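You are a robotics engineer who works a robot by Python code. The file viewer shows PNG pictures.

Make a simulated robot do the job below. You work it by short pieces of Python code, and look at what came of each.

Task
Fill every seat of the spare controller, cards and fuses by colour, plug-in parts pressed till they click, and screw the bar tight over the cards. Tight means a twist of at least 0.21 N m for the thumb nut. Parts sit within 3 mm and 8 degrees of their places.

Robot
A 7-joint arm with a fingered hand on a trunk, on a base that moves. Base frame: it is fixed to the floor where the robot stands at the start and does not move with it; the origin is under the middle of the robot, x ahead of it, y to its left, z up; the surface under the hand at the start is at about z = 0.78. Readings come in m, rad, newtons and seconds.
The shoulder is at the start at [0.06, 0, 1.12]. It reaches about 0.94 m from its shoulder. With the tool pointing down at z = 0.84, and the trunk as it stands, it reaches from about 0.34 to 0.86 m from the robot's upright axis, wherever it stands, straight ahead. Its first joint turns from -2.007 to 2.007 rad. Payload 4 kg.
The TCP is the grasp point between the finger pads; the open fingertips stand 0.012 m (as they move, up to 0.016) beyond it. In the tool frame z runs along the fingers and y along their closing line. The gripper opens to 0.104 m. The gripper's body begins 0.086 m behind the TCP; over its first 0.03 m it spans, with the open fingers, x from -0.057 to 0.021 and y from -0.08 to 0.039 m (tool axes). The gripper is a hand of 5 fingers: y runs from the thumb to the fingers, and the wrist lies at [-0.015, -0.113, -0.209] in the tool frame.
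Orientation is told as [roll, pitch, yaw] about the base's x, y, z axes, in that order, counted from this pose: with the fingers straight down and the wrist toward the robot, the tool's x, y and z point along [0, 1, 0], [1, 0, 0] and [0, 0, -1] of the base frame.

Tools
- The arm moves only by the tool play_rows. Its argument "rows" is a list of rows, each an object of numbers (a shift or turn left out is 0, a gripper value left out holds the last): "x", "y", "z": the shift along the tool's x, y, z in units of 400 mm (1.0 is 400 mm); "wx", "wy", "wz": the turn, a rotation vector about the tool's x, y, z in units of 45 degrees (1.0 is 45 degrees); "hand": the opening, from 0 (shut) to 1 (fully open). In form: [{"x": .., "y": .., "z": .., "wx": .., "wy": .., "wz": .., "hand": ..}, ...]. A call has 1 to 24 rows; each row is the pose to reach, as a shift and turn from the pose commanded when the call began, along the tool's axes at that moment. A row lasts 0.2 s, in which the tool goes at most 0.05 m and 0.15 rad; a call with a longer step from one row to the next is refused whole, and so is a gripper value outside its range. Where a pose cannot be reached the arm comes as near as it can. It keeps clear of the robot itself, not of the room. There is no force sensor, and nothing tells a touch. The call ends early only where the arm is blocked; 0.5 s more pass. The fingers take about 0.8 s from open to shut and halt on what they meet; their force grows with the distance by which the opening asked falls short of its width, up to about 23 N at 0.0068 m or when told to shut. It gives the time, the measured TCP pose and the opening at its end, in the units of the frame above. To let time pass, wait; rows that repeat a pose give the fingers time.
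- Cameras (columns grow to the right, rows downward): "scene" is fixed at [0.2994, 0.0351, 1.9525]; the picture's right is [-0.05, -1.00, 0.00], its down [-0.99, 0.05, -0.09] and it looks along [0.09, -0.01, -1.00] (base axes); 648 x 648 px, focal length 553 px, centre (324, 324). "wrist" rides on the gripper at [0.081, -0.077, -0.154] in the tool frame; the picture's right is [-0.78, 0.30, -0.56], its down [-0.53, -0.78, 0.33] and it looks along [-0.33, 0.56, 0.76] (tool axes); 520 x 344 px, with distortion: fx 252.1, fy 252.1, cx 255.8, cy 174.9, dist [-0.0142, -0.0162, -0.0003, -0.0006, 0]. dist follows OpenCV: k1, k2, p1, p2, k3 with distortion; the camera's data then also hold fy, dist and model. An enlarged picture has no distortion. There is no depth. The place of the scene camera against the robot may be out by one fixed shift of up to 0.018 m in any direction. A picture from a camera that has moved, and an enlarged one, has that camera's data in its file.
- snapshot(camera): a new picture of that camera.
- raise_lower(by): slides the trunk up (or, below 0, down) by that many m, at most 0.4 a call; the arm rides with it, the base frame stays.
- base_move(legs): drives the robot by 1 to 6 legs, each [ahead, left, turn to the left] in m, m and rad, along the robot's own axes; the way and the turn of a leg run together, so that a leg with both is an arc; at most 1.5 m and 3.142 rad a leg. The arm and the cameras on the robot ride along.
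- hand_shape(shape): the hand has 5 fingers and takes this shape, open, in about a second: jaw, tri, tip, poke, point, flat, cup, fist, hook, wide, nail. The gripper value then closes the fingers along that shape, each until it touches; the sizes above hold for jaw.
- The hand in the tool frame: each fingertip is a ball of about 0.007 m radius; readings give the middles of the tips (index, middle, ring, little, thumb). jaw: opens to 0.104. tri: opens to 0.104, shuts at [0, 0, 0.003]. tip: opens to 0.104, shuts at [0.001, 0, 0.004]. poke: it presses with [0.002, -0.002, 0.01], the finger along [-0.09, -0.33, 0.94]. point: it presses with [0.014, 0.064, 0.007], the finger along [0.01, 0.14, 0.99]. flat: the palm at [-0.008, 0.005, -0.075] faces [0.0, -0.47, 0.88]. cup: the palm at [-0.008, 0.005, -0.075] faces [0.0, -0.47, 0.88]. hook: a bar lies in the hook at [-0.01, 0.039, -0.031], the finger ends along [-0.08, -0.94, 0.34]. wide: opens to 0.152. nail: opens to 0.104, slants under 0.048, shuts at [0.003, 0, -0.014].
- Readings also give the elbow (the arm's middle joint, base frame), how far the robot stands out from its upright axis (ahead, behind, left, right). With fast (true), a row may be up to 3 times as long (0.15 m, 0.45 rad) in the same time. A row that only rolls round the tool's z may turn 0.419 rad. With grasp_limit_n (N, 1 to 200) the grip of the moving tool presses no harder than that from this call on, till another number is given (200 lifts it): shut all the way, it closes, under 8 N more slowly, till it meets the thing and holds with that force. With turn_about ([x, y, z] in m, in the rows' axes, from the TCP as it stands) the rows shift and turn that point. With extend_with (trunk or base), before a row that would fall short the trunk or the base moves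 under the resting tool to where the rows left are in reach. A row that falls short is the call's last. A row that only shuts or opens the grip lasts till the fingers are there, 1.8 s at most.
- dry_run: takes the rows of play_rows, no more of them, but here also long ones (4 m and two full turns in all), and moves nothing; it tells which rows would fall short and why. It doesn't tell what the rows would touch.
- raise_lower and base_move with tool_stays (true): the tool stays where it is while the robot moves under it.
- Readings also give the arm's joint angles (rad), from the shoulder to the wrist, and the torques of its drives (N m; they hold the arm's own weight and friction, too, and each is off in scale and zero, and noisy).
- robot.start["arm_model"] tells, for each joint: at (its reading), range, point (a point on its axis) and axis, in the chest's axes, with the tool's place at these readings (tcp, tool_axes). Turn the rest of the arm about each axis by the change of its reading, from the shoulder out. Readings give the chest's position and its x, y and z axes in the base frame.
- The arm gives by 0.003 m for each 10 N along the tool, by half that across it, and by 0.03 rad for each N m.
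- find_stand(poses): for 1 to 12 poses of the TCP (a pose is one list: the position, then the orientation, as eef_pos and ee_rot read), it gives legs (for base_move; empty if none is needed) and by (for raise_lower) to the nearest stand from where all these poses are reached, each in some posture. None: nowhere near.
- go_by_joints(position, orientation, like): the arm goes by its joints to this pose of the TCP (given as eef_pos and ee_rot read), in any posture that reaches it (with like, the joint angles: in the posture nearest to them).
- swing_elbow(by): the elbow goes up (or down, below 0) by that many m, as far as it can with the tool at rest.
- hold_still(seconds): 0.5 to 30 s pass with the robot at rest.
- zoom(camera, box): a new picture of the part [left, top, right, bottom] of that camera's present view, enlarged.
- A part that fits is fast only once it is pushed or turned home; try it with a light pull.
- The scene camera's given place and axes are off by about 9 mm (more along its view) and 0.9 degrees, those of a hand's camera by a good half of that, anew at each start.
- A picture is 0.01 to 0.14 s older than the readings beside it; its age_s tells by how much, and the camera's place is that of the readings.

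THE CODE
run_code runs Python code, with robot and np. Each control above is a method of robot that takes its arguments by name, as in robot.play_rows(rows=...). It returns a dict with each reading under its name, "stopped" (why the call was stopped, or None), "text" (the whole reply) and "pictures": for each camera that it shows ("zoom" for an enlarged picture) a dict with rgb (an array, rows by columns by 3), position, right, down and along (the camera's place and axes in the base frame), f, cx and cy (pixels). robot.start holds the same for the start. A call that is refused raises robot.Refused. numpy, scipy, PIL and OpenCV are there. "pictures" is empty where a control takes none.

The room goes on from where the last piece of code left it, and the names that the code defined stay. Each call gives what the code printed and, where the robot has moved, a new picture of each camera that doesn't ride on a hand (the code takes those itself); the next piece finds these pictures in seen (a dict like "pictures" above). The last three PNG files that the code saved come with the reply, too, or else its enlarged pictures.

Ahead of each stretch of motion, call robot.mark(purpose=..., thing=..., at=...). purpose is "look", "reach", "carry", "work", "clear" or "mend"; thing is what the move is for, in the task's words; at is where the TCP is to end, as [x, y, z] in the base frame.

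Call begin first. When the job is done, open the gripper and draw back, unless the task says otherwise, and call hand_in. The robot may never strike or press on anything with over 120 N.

Request:
begin()

```text
The code runs in /workdir/runs/start0.
time: 0.0
eef_pos: [0.3641, -0.2695, 1.088]
ee_rot: [0.0, 0.001, 0.0]
finger_gap: 0.1037
shape: jaw
fingertips: [[0.005, 0.059, 0.0031], [-0.011, 0.0587, 0.0042], [-0.028, 0.0595, -0.0004], [-0.0431, 0.0569, -0.0195], [-0.0001, -0.0588, 0.0028]]
joint angles: [0.902, 0.106, -0.084, 1.97, 0.763, 0.827, -1.449]
joint torques: [-0.28, -9.32, -0.07, -7.52, 0.66, -0.09, 0.07]
elbow: [0.0826, -0.0322, 1.4651]
trunk travel left (down, up): [-0.7, 0.29]
robot x, y, heading: [-0.001, -0.004, -0.002]
stands out: [0.441, 0.276, 0.276, 0.335]
chest position: [-0.0011, -0.0005, 1.1208]
chest axes: [[1.0, 0.0, -0.0006], [0.0, 1.0, 0.0001], [0.0006, -0.0001, 1.0]]
at 0 s; pictures: scene
```

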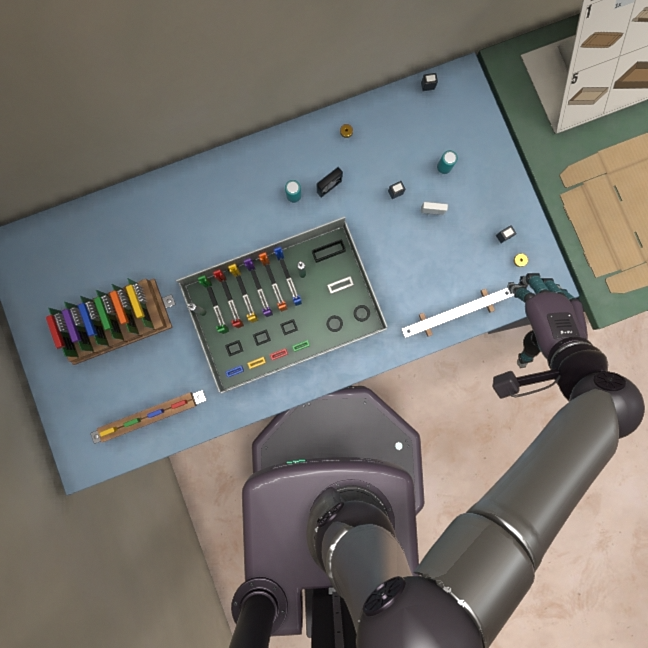

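```python
from PIL import Image
import json
print({k:v for k,v in robot.start.items() if k not in('pictures','text')})
def save(p,name,scale=1):
    im=Image.fromarray(p['rgb'])
    if scale!=1: im=im.resize((int(im.width*scale),int(im.height*scale)),Image.LANCZOS)
    im.save(name)
Z={}
def zoom(name,box,cam='scene'):
    r=robot.zoom(camera=cam,box=box)
    p=r['pictures']['zoom']; Z[name]=p
    save(p,name+'.png'); 
    print(name,p['rgb'].shape,{k:v for k,v in p.items() if k!='rgb'})
    return p
zoom('ctrl',[170,200,400,430]);
zoom('rack',[30,250,190,410]);
zoom('parts',[270,60,550,340]);
```

```text
{'stopped': None, 'time': 0.0, 'eef_pos': [0.3641, -0.2695, 1.088], 'ee_rot': [0.0, 0.001, 0.0], 'finger_gap': 0.1037, 'shape': 'jaw', 'fingertips': [[0.005, 0.059, 0.0031], [-0.011, 0.0587, 0.0042], [-0.028, 0.0595, -0.0004], [-0.0431, 0.0569, -0.0195], [-0.0001, -0.0588, 0.0028]], 'joint angles': [0.902, 0.106, -0.084, 1.97, 0.763, 0.827, -1.449], 'joint torques': [-0.28, -9.32, -0.07, -7.52, 0.66, -0.09, 0.07], 'elbow': [0.0826, -0.0322, 1.4651], 'trunk travel left (down, up)': [-0.7, 0.29], 'robot x, y, heading': [-0.001, -0.004, -0.002], 'stands out': [0.441, 0.276, 0.276, 0.335], 'chest position': [-0.0011, -0.0005, 1.1208], 'chest axes': [[1.0, 0.0, -0.0006], [0.0, 1.0, 0.0001], [0.0006, -0.0001, 1.0]], 'arm_model': {'at': [0.90181, 0.10716, -0.0843, 1.97117, 0.76271, 0.82816, -1.4481], 'range': [[-1.95477, 1.95477], [-0.31416, 2.70526], [-2.56563, 2.56563], [0.03491, 2.6529], [-2.86234, 2.86234], [-2.00713, 2.00713], [-3.00197, 3.00197]], 'point': [[0.0594, 0.0001, -0.0999], [0.0594, 0.0001, 0.0001], [0.0663, -0.0087, 0.1045], [0.0824, -0.0292, 0.3482], [0.1361, -0.1111, 0.2938], [0.2502, -0.2852, 0.1783], [0.2923, -0.2852, 0.1224]], 'axis': [[0.0006, -0.0001,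 -1.0], [0.7845, 0.6202, 0.0004], [0.0657, -0.0838, 0.9943], [0.8336, 0.5523, -0.0086], [0.4794, -0.7312, -0.4853], [0.7922, 0.1226, 0.5978], [0.6024, -0.0001, -0.7982]], 'slides': [False, False, False, False, False, False, False], 'tcp': [0.3638, -0.2702, -0.0309], 'tool_axes': [[-0.0001, 1.0, -0.0002], [1.0, 0.0001, 0.0007], [0.0007, -0.0002, -1.0]]}}
ctrl (648, 648, 3) {'position': array([0.2994, 0.0351, 1.9525]), 'right': array([-0.0537, -0.9986,  0.    ]), 'down': array([-0.9942,  0.0535, -0.0934]), 'along': array([ 0.0933, -0.005 , -0.9956]), 'f': 1559.1, 'cx': 433.9, 'cy': 349.4, 'age_s': 0.063}
rack (648, 648, 3) {'position': array([0.2994, 0.0351, 1.9525]), 'right': array([-0.0537, -0.9986,  0.    ]), 'down': array([-0.9942,  0.0535, -0.0934]), 'along': array([ 0.0933, -0.005 , -0.9956]), 'f': 2241.2, 'cx': 1190.7, 'cy': 299.7, 'age_s': 0.063}
parts (648, 648, 3) {'position': array([0.2994, 0.0351, 1.9525]), 'right': array([-0.0537, -0.9986,  0.    ]), 'down': array([-0.9942,  0.0535, -0.0934]), 'along': array([ 0.0933, -0.005 , -0.9956]), 'f': 1280.7, 'cx': 125.0, 'cy': 611.0, 'age_s': 0.063}
at 0 s; pictures: ctrl.png, rack.png, parts.png
```

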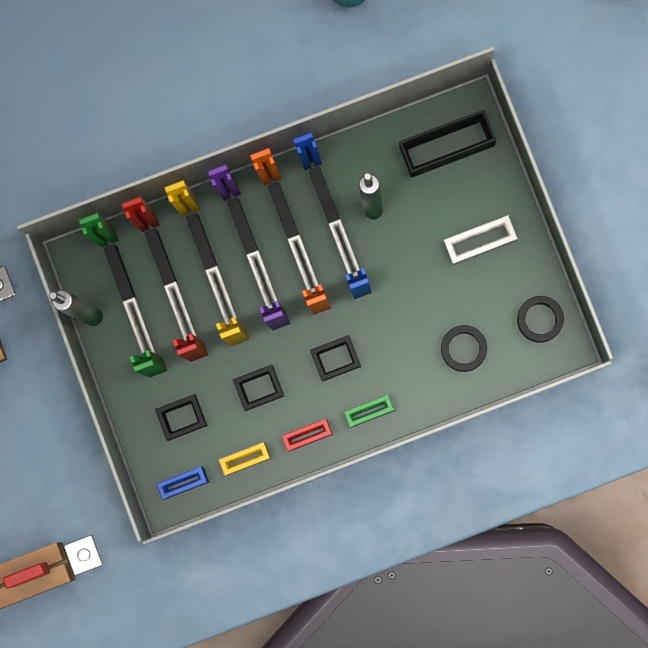

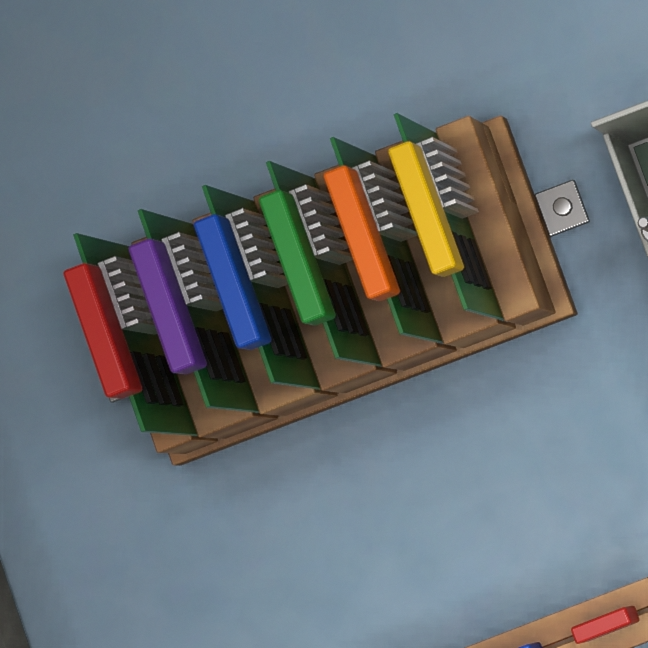

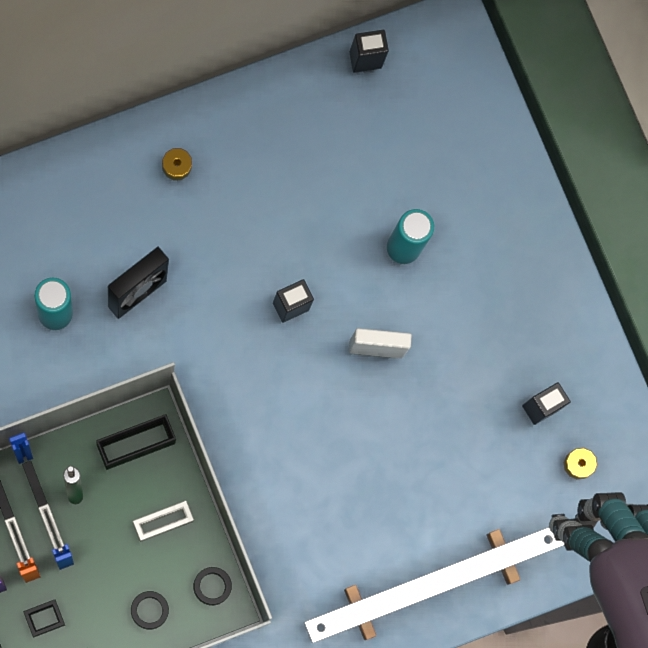

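```python
zoom('c1',[175,240,283,348]);
zoom('c2',[280,215,388,323]);
zoom('c3',[210,295,318,403]);
```

```text
c1 (648, 648, 3) {'position': array([0.2994, 0.0351, 1.9525]), 'right': array([-0.0537, -0.9986,  0.    ]), 'down': array([-0.9942,  0.0535, -0.0934]), 'along': array([ 0.0933, -0.005 , -0.9956]), 'f': 3320.3, 'cx': 894.0, 'cy': 504.0, 'age_s': 0.063}
c2 (648, 648, 3) {'position': array([0.2994, 0.0351, 1.9525]), 'right': array([-0.0537, -0.9986,  0.    ]), 'down': array([-0.9942,  0.0535, -0.0934]), 'along': array([ 0.0933, -0.005 , -0.9956]), 'f': 3320.3, 'cx': 264.0, 'cy': 654.0, 'age_s': 0.063}
c3 (648, 648, 3) {'position': array([0.2994, 0.0351, 1.9525]), 'right': array([-0.0537, -0.9986,  0.    ]), 'down': array([-0.9942,  0.0535, -0.0934]), 'along': array([ 0.0933, -0.005 , -0.9956]), 'f': 3320.3, 'cx': 684.0, 'cy': 174.0, 'age_s': 0.063}
at 0 s; pictures: c1.png, c2.png, c3.png
```

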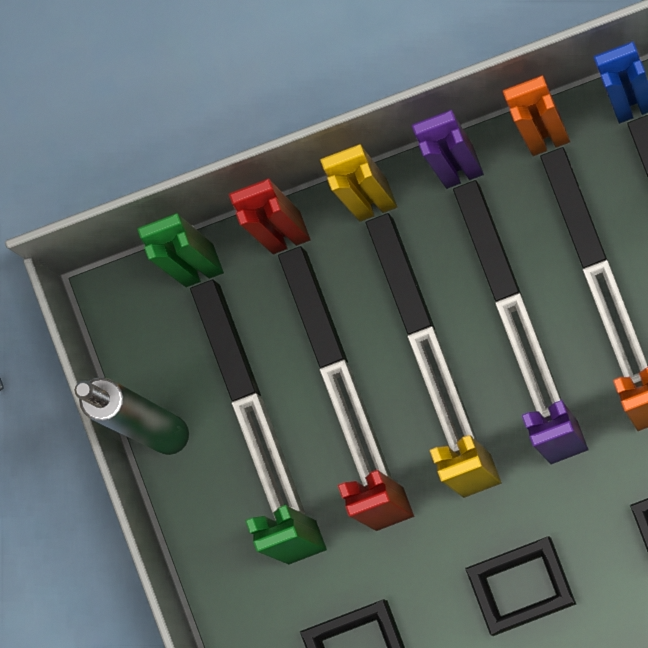

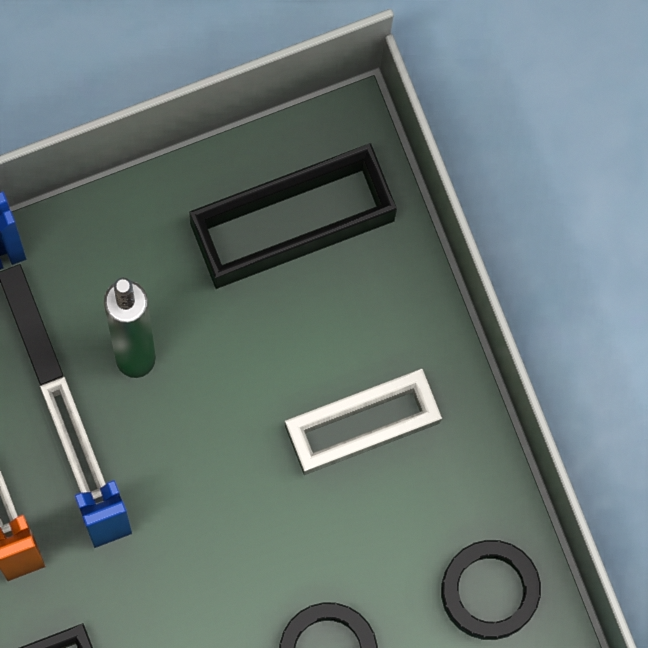

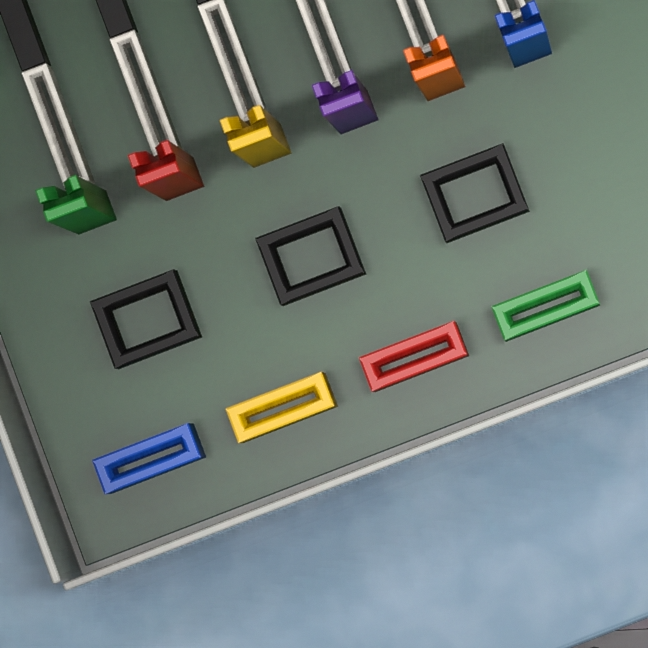

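```python
zoom('f1',[88,360,213,485]);
zoom('p1',[270,110,378,218]);
zoom('p2',[370,130,478,238]);
```

```text
f1 (648, 648, 3) {'position': array([0.2994, 0.0351, 1.9525]), 'right': array([-0.0537, -0.9986,  0.    ]), 'down': array([-0.9942,  0.0535, -0.0934]), 'along': array([ 0.0933, -0.005 , -0.9956]), 'f': 2868.7, 'cx': 1223.4, 'cy': -186.6, 'age_s': 0.063}
p1 (648, 648, 3) {'position': array([0.2994, 0.0351, 1.9525]), 'right': array([-0.0537, -0.9986,  0.    ]), 'down': array([-0.9942,  0.0535, -0.0934]), 'along': array([ 0.0933, -0.005 , -0.9956]), 'f': 3320.3, 'cx': 324.0, 'cy': 1284.0, 'age_s': 0.063}
p2 (648, 648, 3) {'position': array([0.2994, 0.0351, 1.9525]), 'right': array([-0.0537, -0.9986,  0.    ]), 'down': array([-0.9942,  0.0535, -0.0934]), 'along': array([ 0.0933, -0.005 , -0.9956]), 'f': 3320.3, 'cx': -276.0, 'cy': 1164.0, 'age_s': 0.063}
at 0 s; pictures: f1.png, p1.png, p2.png
```

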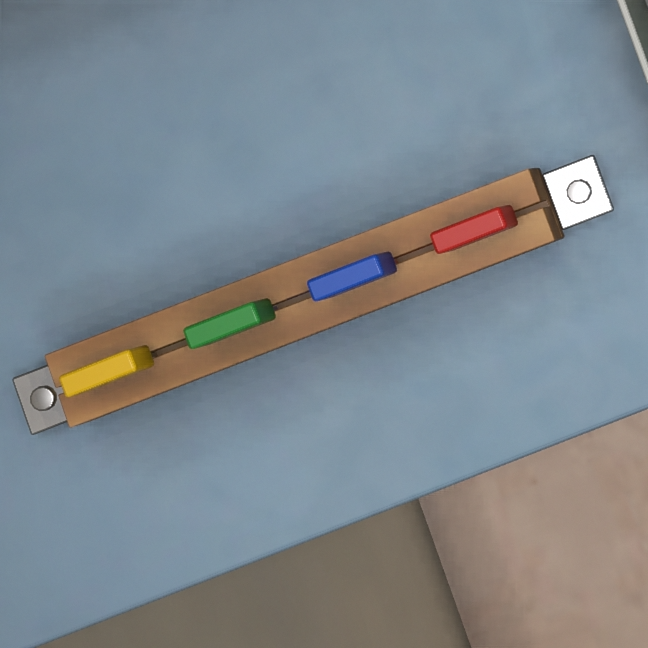

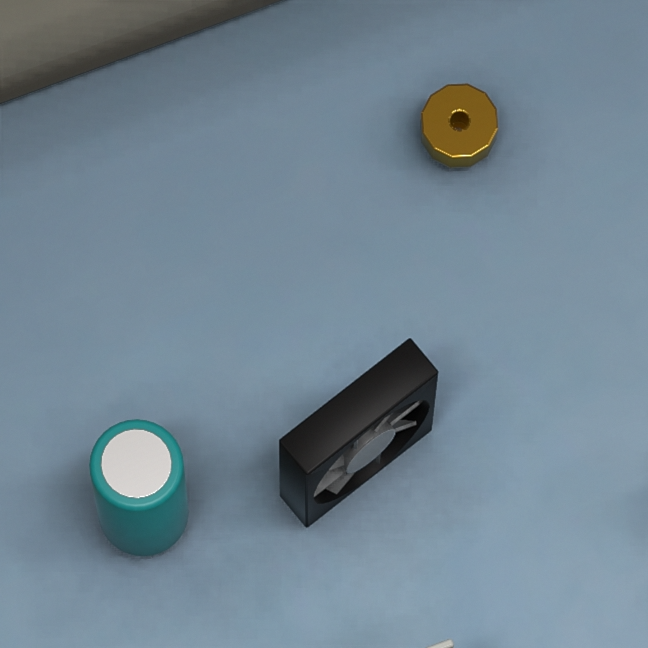

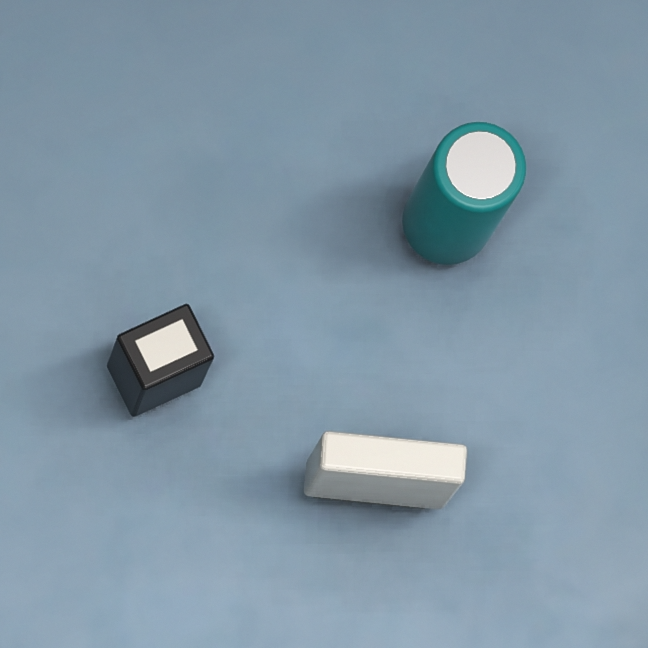

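```python
zoom('p3',[450,210,558,318]);
zoom('b1',[395,250,525,380]);
r=robot.snapshot(camera='wrist'); p=r['pictures']['wrist']; save(p,'w0.png',2); W={'w0':p}
print({k:v for k,v in p.items() if k!='rgb'}); print(r['text'])
```

```text
p3 (648, 648, 3) {'position': array([0.2994, 0.0351, 1.9525]), 'right': array([-0.0537, -0.9986,  0.    ]), 'down': array([-0.9942,  0.0535, -0.0934]), 'along': array([ 0.0933, -0.005 , -0.9956]), 'f': 3320.3, 'cx': -756.0, 'cy': 684.0, 'age_s': 0.063}
b1 (648, 648, 3) {'position': array([0.2994, 0.0351, 1.9525]), 'right': array([-0.0537, -0.9986,  0.    ]), 'down': array([-0.9942,  0.0535, -0.0934]), 'along': array([ 0.0933, -0.005 , -0.9956]), 'f': 2758.4, 'cx': -353.9, 'cy': 368.9, 'age_s': 0.063}
{'position': array([ 0.2879, -0.1886,  1.2443]), 'right': array([ 0.2974, -0.7758,  0.5563]), 'down': array([-0.7768, -0.5354, -0.3314]), 'along': array([ 0.555 , -0.3336, -0.762 ]), 'f': 252.1, 'cx': 255.8, 'cy': 174.9, 'fy': 252.1, 'dist': array([-0.0142, -0.0162, -0.0003, -0.0006,  0.    ]), 'model': 'radial', 'age_s': 0.029}
taken
at 0 s; pictures: p3.png, b1.png, w0.png
```

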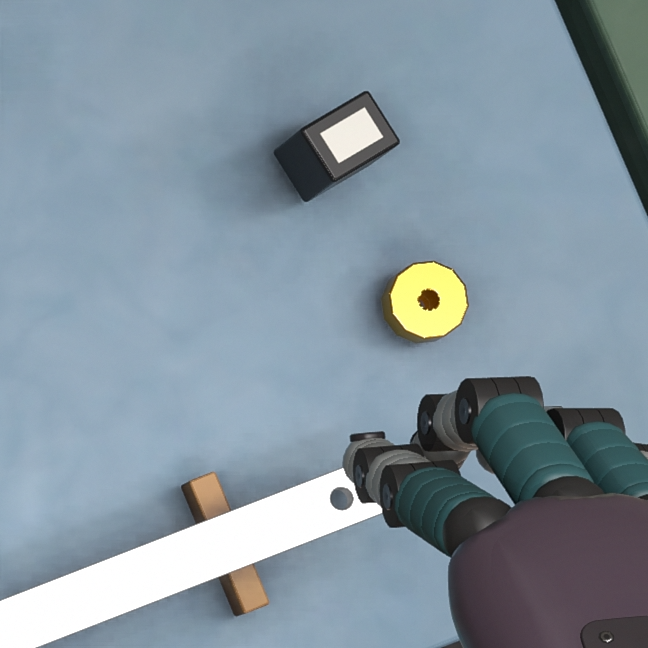

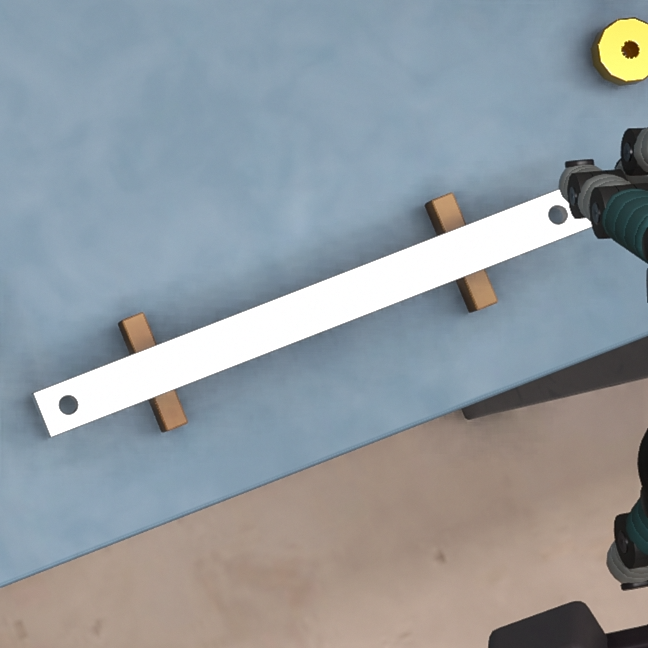

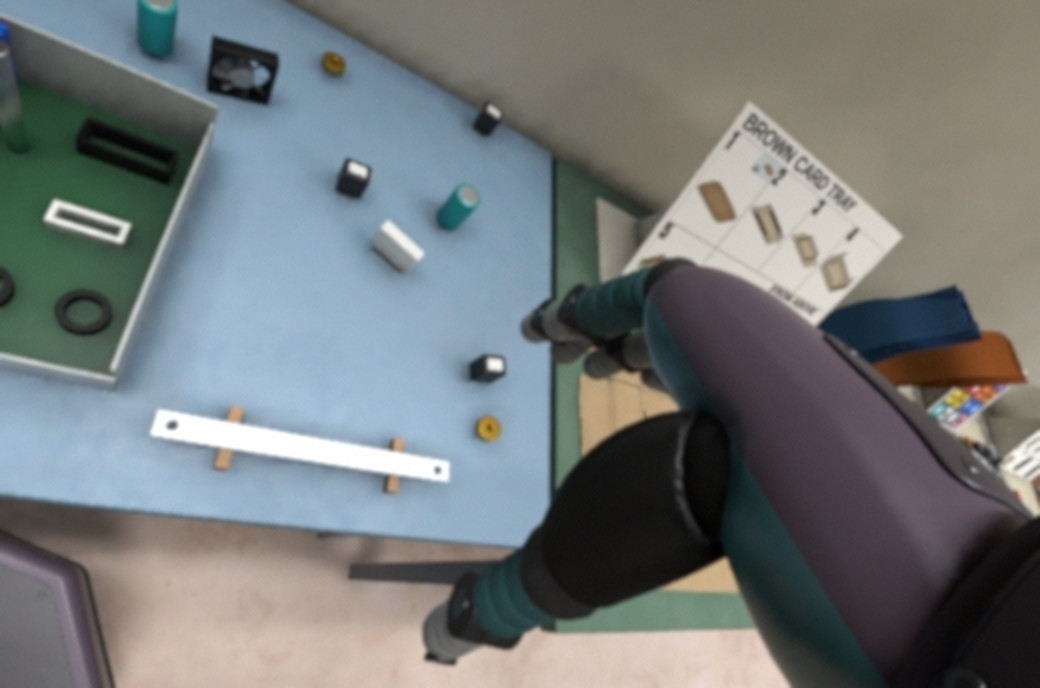

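```python
import time, cv2, pickle
from scipy.spatial.transform import Rotation as Rot
from scipy.optimize import least_squares
from scipy.ndimage import map_coordinates, gaussian_filter
np.set_printoptions(precision=4,suppress=True,linewidth=160)
def camR(p):
    M=np.array([p['right'],p['down'],p['along']],float).T
    U,S,Vt=np.linalg.svd(M); return U@Vt
def ray0(p,u,v):
    d=camR(p)@np.array([(u-p['cx'])/p['f'],(v-p['cy'])/p['f'],1]); return np.array(p['position']),d/np.linalg.norm(d)
def onz0(p,u,v,z):
    o,d=ray0(p,u,v); return o+d*(z-o[2])/d[2]
def height0(p,bot,top,zb=0.78):
    B=onz0(p,*bot,zb); o,d=ray0(p,*top)
    t=np.dot(B[:2]-o[:2],d[:2])/np.dot(d[:2],d[:2]); T=o+t*d
    return B,T
print('fan',height0(Z['p1'],(307,526),(306,474)),height0(Z['p1'],(432,431),(438,372)),height0(Z['p1'],(280,497),(279,441)))
print('relay',height0(Z['p2'],(133,416),(143,388)),height0(Z['p2'],(107,365),(117,337)))
print('plug',height0(Z['p2'],(304,494),(321,469)),height0(Z['p2'],(443,509),(465,483)))
print('cap',height0(Z['p2'],(443,226),(480,166)))
print('relay3',height0(Z['p3'],(305,201),(334,181)),height0(Z['p3'],(274,152),(302,130)))
print('post',height0(Z['c1'],(168,433),(103,400),0.786),height0(Z['c1'],(168,433),(83,390),0.786))
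print('post2',height0(Z['c2'],(135,358),(126,301),0.786),height0(Z['c2'],(135,358),(123,286),0.786))
print('guide',height0(Z['c1'],(289,563),(256,551),0.786),height0(Z['c1'],(222,273),(177,214),0.786))
print('wall',height0(Z['c2'],(380,69),(391,12),0.786),height0(Z['c1'],(61,274),(8,242),0.786))
for n,pt in [('blue',(149,458)),('yel',(281,407)),('red',(414,356)),('grn',(546,305)),('r1',(146,319)),('r2',(311,256)),('r3',(474,193))]:
    print(n,onz0(Z['c3'],*pt,0.795))
zoom('rk1',[40,275,148,383]);zoom('rk2',[85,260,193,368]); zoom('p4',[376,30,484,138]);
```

```text
fan (array([0.6851, 0.0205, 0.78  ]), array([0.6851, 0.0206, 0.836 ])) (array([ 0.7181, -0.0267,  0.78  ]), array([ 0.718 , -0.0269,  0.8385])) (array([0.6964, 0.0297, 0.78  ]), array([0.6964, 0.0293, 0.8386]))
relay (array([ 0.6731, -0.1334,  0.78  ]), array([ 0.6732, -0.1332,  0.8108])) (array([ 0.6926, -0.1252,  0.78  ]), array([ 0.6925, -0.1253,  0.8099]))
plug (array([ 0.6409, -0.1932,  0.78  ]), array([ 0.6406, -0.1938,  0.8111])) (array([ 0.6327, -0.243 ,  0.78  ]), array([ 0.6322, -0.2436,  0.813 ]))
cap (array([ 0.7379, -0.2508,  0.78  ]), array([ 0.7375, -0.2514,  0.8366]))
relay3 (array([ 0.563 , -0.3611,  0.78  ]), array([ 0.5626, -0.3614,  0.811 ])) (array([ 0.5815, -0.3515,  0.78  ]), array([ 0.5813, -0.3516,  0.8113]))
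post (array([0.4477, 0.2842, 0.786 ]), array([0.4474, 0.2844, 0.8822])) (array([0.4477, 0.2842, 0.786 ]), array([0.4472, 0.2845, 0.9086]))
post2 (array([0.5168, 0.0694, 0.786 ]), array([0.5169, 0.0684, 0.8868])) (array([0.5168, 0.0694, 0.786 ]), array([0.517 , 0.0684, 0.9107]))
guide (array([0.3993, 0.2432, 0.786 ]), array([0.3988, 0.2434, 0.8456])) (array([0.5038, 0.2631, 0.786 ]), array([0.508 , 0.2592, 0.8779]))
wall (array([ 0.617 , -0.0237,  0.786 ]), array([ 0.6167, -0.0248,  0.8581])) (array([0.5065, 0.3203, 0.786 ]), array([0.506 , 0.3207, 0.8554]))
blue [0.3189 0.2202 0.795 ]
yel [0.3341 0.1736 0.795 ]
red [0.3493 0.1266 0.795 ]
grn [0.3646 0.0798 0.795 ]
r1 [0.3672 0.2193 0.795 ]
r2 [0.3861 0.1609 0.795 ]
r3 [0.4051 0.103  0.795 ]
rk1 (648, 648, 3) {'position': array([0.2994, 0.0351, 1.9525]), 'right': array([-0.0537, -0.9986,  0.    ]), 'down': array([-0.9942,  0.0535, -0.0934]), 'along': array([ 0.0933, -0.005 , -0.9956]), 'f': 3320.3, 'cx': 1704.0, 'cy': 294.0, 'age_s': 0.063}
rk2 (648, 648, 3) {'position': array([0.2994, 0.0351, 1.9525]), 'right': array([-0.0537, -0.9986,  0.    ]), 'down': array([-0.9942,  0.0535, -0.0934]), 'along': array([ 0.0933, -0.005 , -0.9956]), 'f': 3320.3, 'cx': 1434.0, 'cy': 384.0, 'age_s': 0.063}
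p4 (648, 648, 3) {'position': array([0.2994, 0.0351, 1.9525]), 'right': array([-0.0537, -0.9986,  0.    ]), 'down': array([-0.9942,  0.0535, -0.0934]), 'along': array([ 0.0933, -0.005 , -0.9956]), 'f': 3320.3, 'cx': -312.0, 'cy': 1764.0, 'age_s': 0.063}
at 0 s; pictures: rk1.png, rk2.png, p4.png
```

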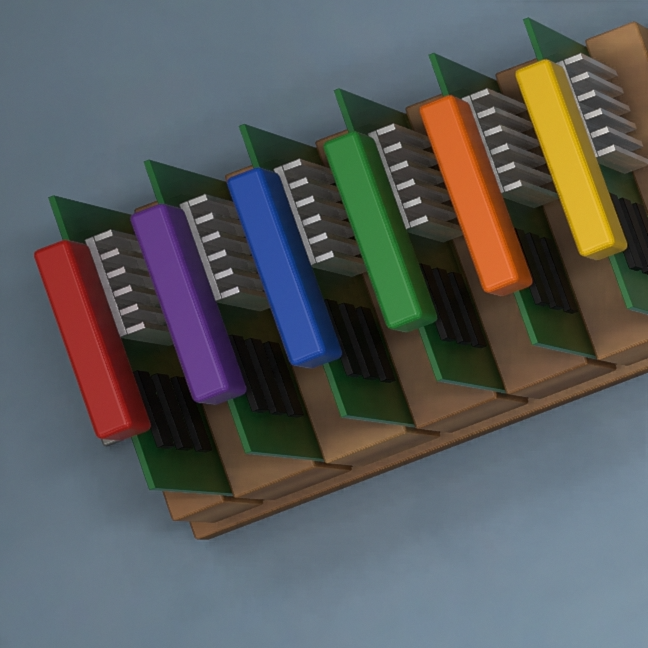

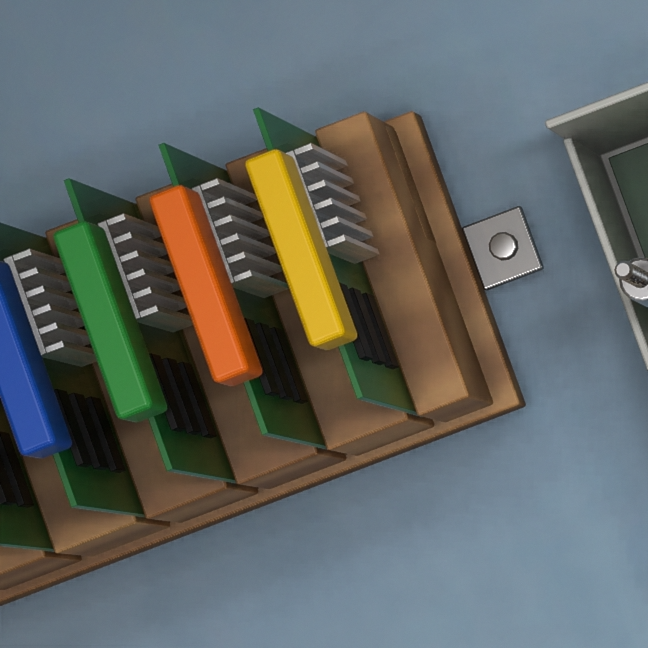

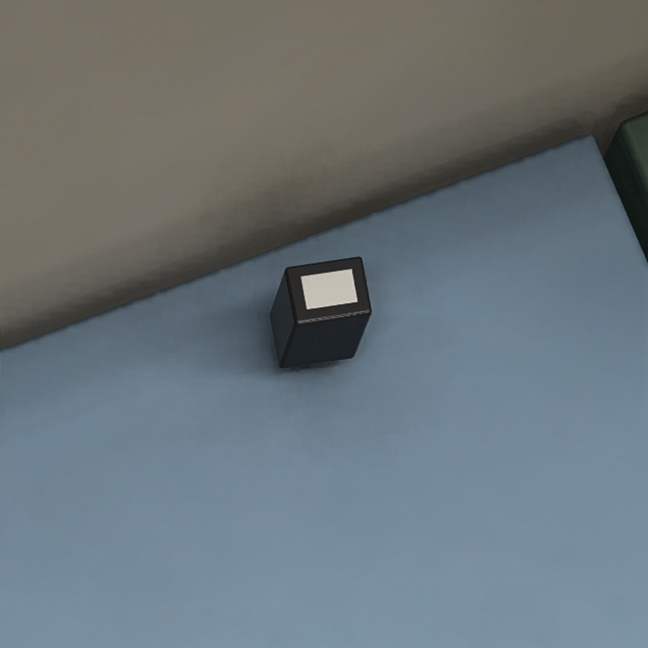

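```python
t0=time.time()
r=robot.zoom(camera='wrist',box=[0,0,130,86]); p=r['pictures']['zoom']
print(time.time()-t0,p['rgb'].shape,{k:v for k,v in p.items() if k!='rgb'}); save(p,'t1.png')
print([ (k,v) for k,v in r.items() if k not in('pictures',)])
t0=time.time()
r=robot.zoom(camera='wrist',box=[50,160,150,260]); p=r['pictures']['zoom']
print(time.time()-t0,p['rgb'].shape,{k:v for k,v in p.items() if k!='rgb'}); save(p,'t2.png')
import os; print(os.listdir('.'), os.cpu_count())
```

```text
0.5125856399536133 (347, 520, 3) {'position': array([ 0.2879, -0.1886,  1.2443]), 'right': array([ 0.2974, -0.7758,  0.5563]), 'down': array([-0.7768, -0.5354, -0.3314]), 'along': array([ 0.555 , -0.3336, -0.762 ]), 'f': 879.5, 'cx': 961.7, 'cy': 658.2, 'age_s': 0.029}
[('stopped', None), ('text', '3.49 times; it has an f, cx and cy of its own'), ('3.49 times; it has an f, cx and cy of its own', '')]
0.4301934242248535 (347, 520, 3) {'position': array([ 0.2879, -0.1886,  1.2443]), 'right': array([ 0.2974, -0.7758,  0.5563]), 'down': array([-0.7768, -0.5354, -0.3314]), 'along': array([ 0.555 , -0.3336, -0.762 ]), 'f': 856.3, 'cx': 797.0, 'cy': 51.1, 'age_s': 0.029}
['ctrl.png', 'p1.png', 'p3.png', 'now.json', '.link', 'rk1.png', 'rk2.png', '.new', 'parts.png', 'p2.png', '.mark', 'c2.png', '.shown', 'p4.png', 't2.png', 'printed.txt', 'c1.png', 'c3.png', 'w0.png', 'rack.png', 'pics', 'f1.png', 't1.png', 'b1.png'] 2
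at 0 s; pictures: t1.png, t2.png
```

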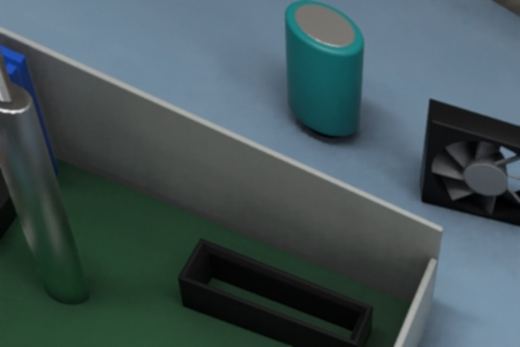

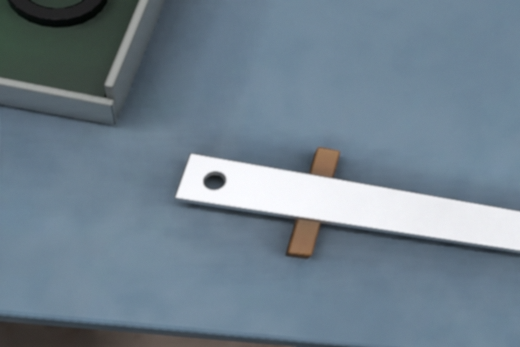

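```python
V={}
def mosaic(name,cam='wrist',box=None,k=4.0):
    if cam=='wrist':
        Wd,Hd,f0,cx0,cy0=520,344,252.1,255.8,174.9
    else:
        Wd,Hd,f0,cx0,cy0=648,648,553.38,324,324
    if box is None: box=[0,0,Wd,Hd]
    box=[max(0,box[0]),max(0,box[1]),min(Wd,box[2]),min(Hd,box[3])]
    tw,th=Wd/k,Hd/k
    if cam=='wrist': tw*=0.95; th*=0.95
    nx=max(1,int(np.ceil((box[2]-box[0]-4)/(tw-4)))); ny=max(1,int(np.ceil((box[3]-box[1]-4)/(th-4))))
    F=f0*k
    CX=(cx0-box[0])*k; CY=(cy0-box[1])*k
    OW=int((box[2]-box[0])*k); OH=int((box[3]-box[1])*k)
    acc=np.zeros((OH,OW,3),np.float32); wsum=np.zeros((OH,OW),np.float32)
    xs=np.linspace(box[0],box[2]-tw,nx) if nx>1 else [np.clip((box[0]+box[2]-tw)/2,0,Wd-tw)]
    ys=np.linspace(box[1],box[3]-th,ny) if ny>1 else [np.clip((box[1]+box[3]-th)/2,0,Hd-th)]
    for y in ys:
        for x in xs:
            b=[int(round(x)),int(round(y)),min(Wd,int(round(x+tw))),min(Hd,int(round(y+th)))]
            p=robot.zoom(camera=cam,box=b)['pictures']['zoom']
            s=F/p['f']
            # continuous coords: pixel centre i is at i+0.5
            A=np.array([[s,0,(0.5-p['cx'])*s+CX-0.5],[0,s,(0.5-p['cy'])*s+CY-0.5]])
            h,w=p['rgb'].shape[:2]
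            wy=np.minimum(np.arange(h),np.arange(h)[::-1]).clip(0,40); wx=np.minimum(np.arange(w),np.arange(w)[::-1]).clip(0,40)
            wt=(np.minimum.outer(wy,wx).astype(np.float32))**2
            im=cv2.warpAffine(p['rgb'].astype(np.float32),A,(OW,OH),flags=cv2.INTER_CUBIC,borderMode=cv2.BORDER_CONSTANT)
            wt=cv2.warpAffine(wt,A,(OW,OH),flags=cv2.INTER_LINEAR)
            acc+=im*wt[...,None]; wsum+=wt
    img=(acc/np.maximum(wsum,1e-6)[...,None]).clip(0,255).astype(np.uint8)
    q=dict(rgb=img,f=F,cx=CX,cy=CY,position=np.array(p['position']),right=p['right'],down=p['down'],along=p['along'],cam=cam,name=name,state=dict(ST))
    V[name]=q
    return q
ST={k:v for k,v in robot.start.items() if k not in('pictures','text','arm_model')}
t0=time.time()
q=mosaic('w0','wrist',[0,0,340,344],5); print(time.time()-t0,q['rgb'].shape)
s=mosaic('s0','scene',[30,60,560,460],6); print(time.time()-t0,s['rgb'].shape)
pickle.dump(V,open('V0.pkl','wb'))
def crop(v,box,name,scale=1,gam=1.0,grid=0):
    if isinstance(v,str): v=V[v]
    img=v['rgb'] if isinstance(v,dict) else v
    l,t,r,b=[int(x) for x in box]
    im=np.array(Image.fromarray(img).crop((l,t,r,b)))
    if gam!=1: im=(255*(im/255.)**gam).astype(np.uint8)
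    im=cv2.resize(im,None,fx=scale,fy=scale,interpolation=cv2.INTER_CUBIC if scale>=1 else cv2.INTER_AREA)
    if grid:
        for x in range((l//grid+1)*grid,r,grid):
            cv2.line(im,(int((x-l)*scale),0),(int((x-l)*scale),8),(255,255,0),1); cv2.putText(im,str(x),(int((x-l)*scale)-12,20),0,0.4,(255,255,0),1)
        for y in range((t//grid+1)*grid,b,grid):
            cv2.line(im,(0,int((y-t)*scale)),(8,int((y-t)*scale)),(255,255,0),1); cv2.putText(im,str(y),(10,int((y-t)*scale)+4),0,0.4,(255,255,0),1)
    if name: Image.fromarray(im).save(name)
    return im
crop('w0',[0,0,1200,1000],'a.png',1,0.8,100)
crop('w0',[600,200,1500,1300],'b.png',1,0.8,100)
```

```text
24.182201862335205 (1720, 1700, 3)
65.85498094558716 (2400, 3180, 3)
at 0 s; pictures: a.png, b.png
```

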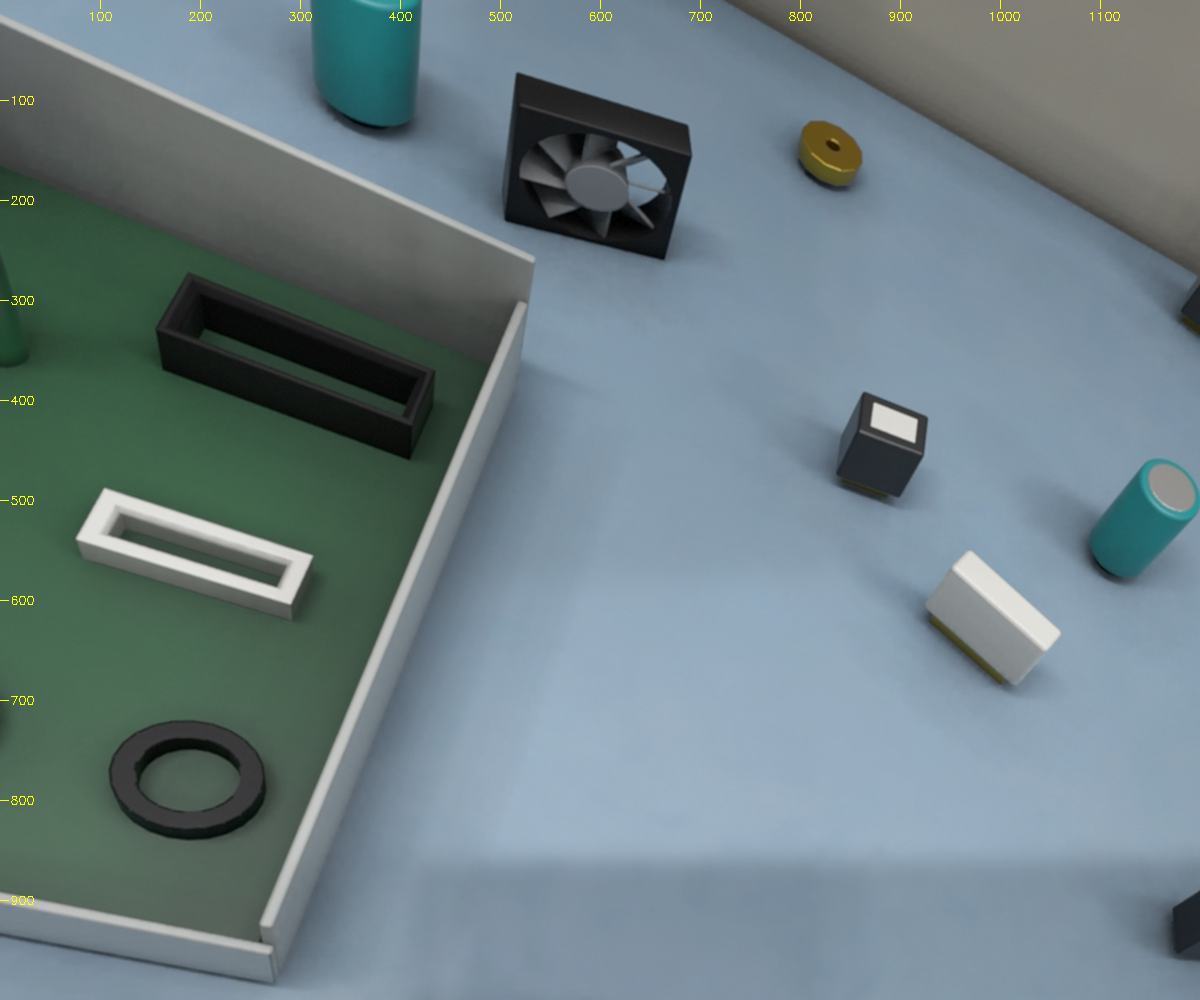

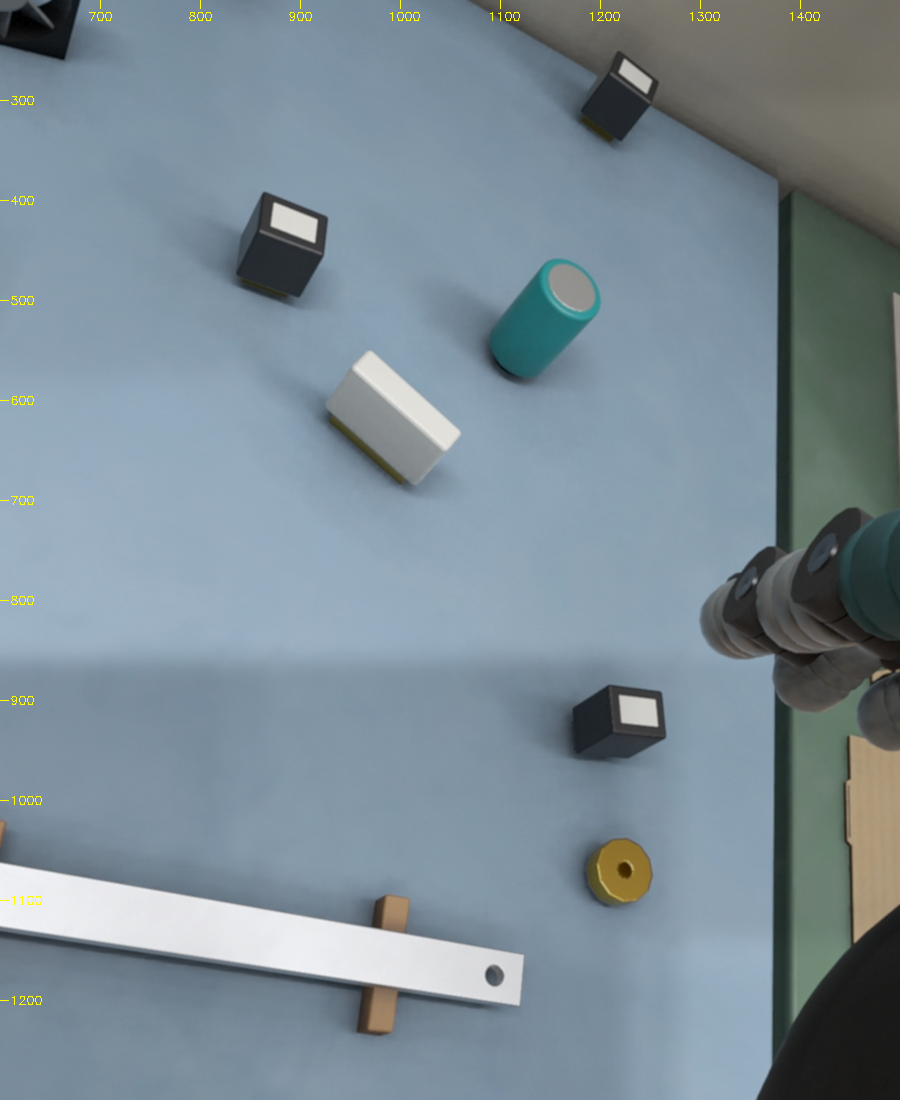

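```python
from scipy.spatial.transform import Slerp
R0=np.array([[0,1,0],[1,0,0],[0,0,-1.]]).T
def RR(yaw=0,pitch=0,roll=0): return Rot.from_euler('xyz',[roll,pitch,yaw]).as_matrix()@R0
def Rread(st): return RR(st['ee_rot'][2],st['ee_rot'][1],st['ee_rot'][0])
def eul(R): return Rot.from_matrix(R@R0.T).as_euler('xyz')
CMD=dict(p=np.array([0.3641,-0.2695,1.088]),R=RR(0),h=1.0)
LOG=[]
def mkrow(p,R,h=None):
    d=CMD['R'].T@(np.array(p)-CMD['p'])/0.4
    w=Rot.from_matrix(CMD['R'].T@R).as_rotvec()/(np.pi/4)
    row=dict(x=float(d[0]),y=float(d[1]),z=float(d[2]),wx=float(w[0]),wy=float(w[1]),wz=float(w[2]))
    if h is not None: row['hand']=float(np.clip(h,0,1))
    return row
def upd(r,quiet=False):
    global ST
    ST={k:v for k,v in r.items() if k not in('pictures','text')}
    e=np.array(r['eef_pos'])-CMD['p']; er=Rot.from_matrix(Rread(r)@CMD['R'].T).as_rotvec()
    LOG.append(dict(st=dict(ST),p=CMD['p'].copy(),R=CMD['R'].copy(),h=CMD['h']))
    if not quiet or r['stopped']: print('t',r['time'],'pos',r['eef_pos'],'rot',r['ee_rot'],'err mm',(e*1000).round(1),'mrad',(er*1000).round(0),'gap',r['finger_gap'],'stopped',r['stopped'],'tq',r['joint torques'])
def play(poses,quiet=False,**kw):
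    "poses: list of (p,R,h)"
    n=len(poses); nc=int(np.ceil(n/24)); i=0
    for c in range(nc):
        ch=poses[i:i+24]; i+=24
        r=robot.play_rows(rows=[mkrow(*x) for x in ch],**kw)
        CMD['p']=np.array(ch[-1][0],float); CMD['R']=ch[-1][1].copy()
        hs=[x[2] for x in ch if x[2] is not None]
        if hs: CMD['h']=hs[-1]
        upd(r,quiet)
        if r['stopped']: print(r['text']); raise RuntimeError('stopped')
    return r
def plan(wps,v=0.045,w=0.135,rad=0.04,vend=0.012,acc=0.018,start=None):
    "wps: list of (p,R,h[,vmax]); rounded corners, ramped speed; gives row poses"
    s0=start or (CMD['p'],CMD['R'],CMD['h'])
    P=[np.array(s0[0],float)];Rs=[s0[1]];H=[s0[2]];VM=[v]
    for x in wps:
        P.append(np.array(x[0],float) if x[0] is not None else P[-1]);Rs.append(x[1] if x[1] is not None else Rs[-1]);H.append(x[2] if len(x)>2 and x[2] is not None else H[-1]);VM.append(x[3] if len(x)>3 else v)
    n=len(P)-1; N=200
    L=[np.linalg.norm(P[i+1]-P[i]) for i in range(n)]
    ts=np.linspace(0,n,n*N+1)
    pos=np.array([np.interp(ts,range(n+1),[p[k] for p in P]) for k in range(3)]).T
    for i in range(1,n):
        if min(L[i-1],L[i])<1e-4: continue
        rr=min(rad,0.45*L[i-1],0.45*L[i]); a=i-rr/L[i-1]; b=i+rr/L[i]
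        A=P[i]+(P[i-1]-P[i])*rr/L[i-1]; B=P[i]+(P[i+1]-P[i])*rr/L[i]
        m=(ts>a)&(ts<b); t=np.where(ts[m]<i,0.5*(ts[m]-a)/(i-a),0.5+0.5*(ts[m]-i)/(b-i))[:,None]
        pos[m]=(1-t)**2*A+2*t*(1-t)*P[i]+t**2*B
    rots=Slerp(range(n+1),Rot.from_matrix(Rs))(ts); hs=np.interp(ts,range(n+1),H)
    ds=np.linalg.norm(np.diff(pos,axis=0),axis=1); da=(rots[1:]*rots[:-1].inv()).magnitude()
    vm=np.array([VM[min(n,int(t)+1)] for t in ts[:-1]])
    de=np.maximum(ds,da*v/w)+1e-9
    vl=np.minimum(v,vm*de/np.maximum(ds,1e-9))
    vv=vl.copy(); vv[0]=min(vv[0],vend); vv[-1]=min(vv[-1],vend*0.5)
    for i in range(1,len(vv)): vv[i]=min(vv[i],np.sqrt(vv[i-1]**2+2*acc*de[i]))
    for i in range(len(vv)-2,-1,-1): vv[i]=min(vv[i],np.sqrt(vv[i+1]**2+2*acc*de[i]))
    T=np.r_[0,np.cumsum(de/vv)]; nr=max(1,int(np.ceil(T[-1])))
    out=[]
    for k in range(1,nr+1):
        t=np.interp(T[-1]*k/nr,T,ts)
        pk=np.array([np.interp(t,ts,pos[:,j]) for j in range(3)])
        out.append((pk,Slerp(range(n+1),Rot.from_matrix(Rs))(min(t,n)).as_matrix(),float(np.interp(t,ts,hs))))
    return out
def go(wps,kw={},**k): return play(plan(wps,**k),**kw)
def dry(poses):
    r=robot.dry_run(rows=[mkrow(p[0],p[1]) for p in poses]); print(r['text'])
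TH=np.radians(18.0)
for nm,pp,yy in [('A',[0.35,0.02,1.04],0.1),('redfuse',[0.262,0.365,0.82],TH),('yelfuse',[0.215,0.505,0.82],TH),('greenseat',[0.365,0.08,0.81],TH),('cap',[0.40,0.0,0.83],TH),
   ('card+90',[0.37,0.56,0.88],TH+np.pi/2),('card-90',[0.37,0.56,0.88],TH-np.pi/2),('slot+90',[0.50,0.10,0.88],TH+np.pi/2),('slot-90',[0.50,0.10,0.88],TH-np.pi/2),('relayfar',[0.905,-0.22,0.805],0.05),('nutfar',[0.83,-0.04,0.79],0.0)]:
    print(nm,end=': '); dry([(pp,RR(yy))])
print(onz0(Z['p4'],329,289,0.816),onz0(Z['p1'],460,123,0.795))
```

```text
A: every row is in reach
fingertips at the last pose, as now bent (base frame): [[0.407, 0.031, 1.038], [0.41, 0.014, 1.037], [0.412, -0.003, 1.041], [0.411, -0.018, 1.06], [0.292, 0.013, 1.039]]
redfuse: would fall short: row 1 (row 1: joint 4 at its end (1 is at the shoulder); short by 0.396 m and 0.175 rad; another posture of the arm reaches the last pose; with extend_with the robot looks for a place from which the rows are in reach)
fingertips at the last pose, as now bent (base frame): [[0.316, 0.388, 0.818], [0.322, 0.372, 0.817], [0.327, 0.356, 0.821], [0.33, 0.341, 0.84], [0.206, 0.346, 0.819]]
yelfuse: would fall short: row 1 (row 1: joint 2, 4 at its end (1 is at the shoulder); short by 0.537 m and 0.209 rad; another posture of the arm reaches the last pose; with extend_with the robot looks for a place from which the rows are in reach)
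fingertips at the last pose, as now bent (base frame): [[0.269, 0.528, 0.818], [0.275, 0.512, 0.817], [0.28, 0.496, 0.821], [0.283, 0.481, 0.84], [0.159, 0.486, 0.819]]
greenseat: every row is in reach
fingertips at the last pose, as now bent (base frame): [[0.419, 0.103, 0.808], [0.425, 0.087, 0.807], [0.43, 0.071, 0.811], [0.433, 0.056, 0.83], [0.309, 0.061, 0.809]]
cap: every row is in reach
fingertips at the last pose, as now bent (base frame): [[0.454, 0.023, 0.828], [0.46, 0.007, 0.827], [0.465, -0.009, 0.831], [0.468, -0.024, 0.85], [0.344, -0.019, 0.829]]
card+90: every row is in reach
fingertips at the last pose, as now bent (base frame): [[0.347, 0.612, 0.878], [0.362, 0.619, 0.877], [0.379, 0.624, 0.881], [0.394, 0.627, 0.9], [0.388, 0.503, 0.879]]
card-90: would fall short: row 1 (row 1: joint 4, 6 at its end (1 is at the shoulder); short by 0.012 m and 0.017 rad; no clear posture reaches the last pose from here; it does with the base 0.071 m ahead and 0.071 to the left; it does with the tool turned by [0.506, 0.157, 0.0] rad about the base axes; with extend_with the robot looks for a place from which the rows are in reach)
fingertips at the last pose, as now bent (base frame): [[0.394, 0.506, 0.878], [0.378, 0.5, 0.877], [0.362, 0.494, 0.881], [0.347, 0.492, 0.9], [0.352, 0.615, 0.879]]
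slot+90: every row is in reach
fingertips at the last pose, as now bent (base frame): [[0.477, 0.153, 0.878], [0.493, 0.159, 0.877], [0.509, 0.164, 0.881], [0.524, 0.167, 0.9], [0.519, 0.043, 0.879]]
slot-90: every row is in reach
fingertips at the last pose, as now bent (base frame): [[0.524, 0.046, 0.878], [0.508, 0.04, 0.877], [0.492, 0.034, 0.881], [0.477, 0.032, 0.9], [0.482, 0.155, 0.879]]
relayfar: would fall short: row 1 (row 1: joint 4 at its end (1 is at the shoulder); short by 0.091 m and 0.0 rad; no clear posture reaches the last pose from here; it does with the base 0.2 m ahead and 0.0 to the left; with extend_with the robot looks for a place from which the rows are in reach)
fingertips at the last pose, as now bent (base frame): [[0.963, -0.212, 0.803], [0.965, -0.229, 0.802], [0.966, -0.246, 0.806], [0.964, -0.261, 0.825], [0.846, -0.224, 0.804]]
nutfar: every row is in reach
fingertips at the last pose, as now bent (base frame): [[0.888, -0.035, 0.788], [0.889, -0.052, 0.787], [0.889, -0.069, 0.791], [0.887, -0.084, 0.81], [0.771, -0.041, 0.789]]
[ 0.9242 -0.2288  0.816 ] [ 0.8267 -0.0426  0.795 ]
at 0 s; pictures: scene
```

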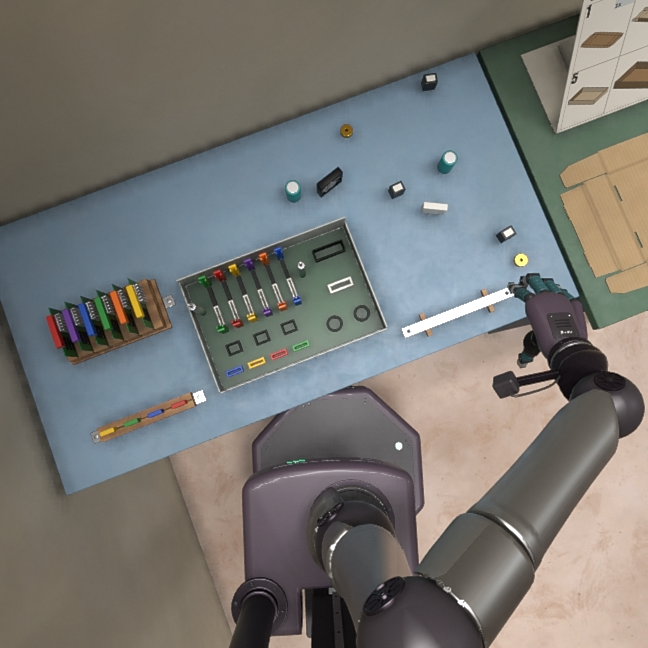

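```python
AM=robot.start['arm_model']
def FK(q,full=False):
    pts=np.array(AM['point']);ax=np.array(AM['axis']);q0=np.array(AM['at'])
    R=np.eye(3);t=np.zeros(3);PP=[];AA=[]
    for i in range(7):
        a=ax[i]/np.linalg.norm(ax[i]);PP.append(R@pts[i]+t);AA.append(R@a)
        Ri=Rot.from_rotvec(a*(q[i]-q0[i])).as_matrix()
        t=R@(pts[i]-Ri@pts[i])+t;R=R@Ri
    p=R@np.array(AM['tcp'])+t;Rt=R@np.array(AM['tool_axes']).T
    return (p,Rt,np.array(PP),np.array(AA)) if full else (p,Rt)
def Jac(q):
    p,Rt,PP,AA=FK(q,True); return np.vstack([np.cross(AA,p-PP).T,AA.T])
path=[([0.37,0.02,1.03],RR(0.1)),([0.33,0.22,0.98],RR(0.25)),([0.262,0.365,0.9],RR(TH)),([0.262,0.365,0.81],RR(TH)),([0.262,0.365,0.88],RR(TH)),([0.349,0.127,0.88],RR(TH)),([0.349,0.127,0.81],RR(TH)),([0.349,0.127,0.88],RR(TH)),([0.215,0.505,0.88],RR(TH)),([0.215,0.505,0.81],RR(TH)),([0.215,0.505,0.88],RR(TH)),([0.365,0.08,0.88],RR(TH)),([0.365,0.08,0.81],RR(TH))]
dry(path)
print(robot.find_stand(poses=[list(p[0])+list(eul(p[1])) for p in path[2:]])['text'])
```

```text
would fall short: row 3, 4, 5, 6, 7, 8, 9, 10, 11, 12, 13 (row 3: joint 2, 3 at its end (1 is at the shoulder); short by 0.104 m and 0.035 rad; another posture of the arm reaches the last pose; with extend_with the robot looks for a place from which the rows are in reach)
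fingertips at the last pose, as now bent (base frame): [[0.419, 0.103, 0.808], [0.425, 0.087, 0.807], [0.43, 0.071, 0.811], [0.433, 0.056, 0.83], [0.309, 0.061, 0.809]]
legs: []
by: 0.1
at 0 s; pictures: scene
```

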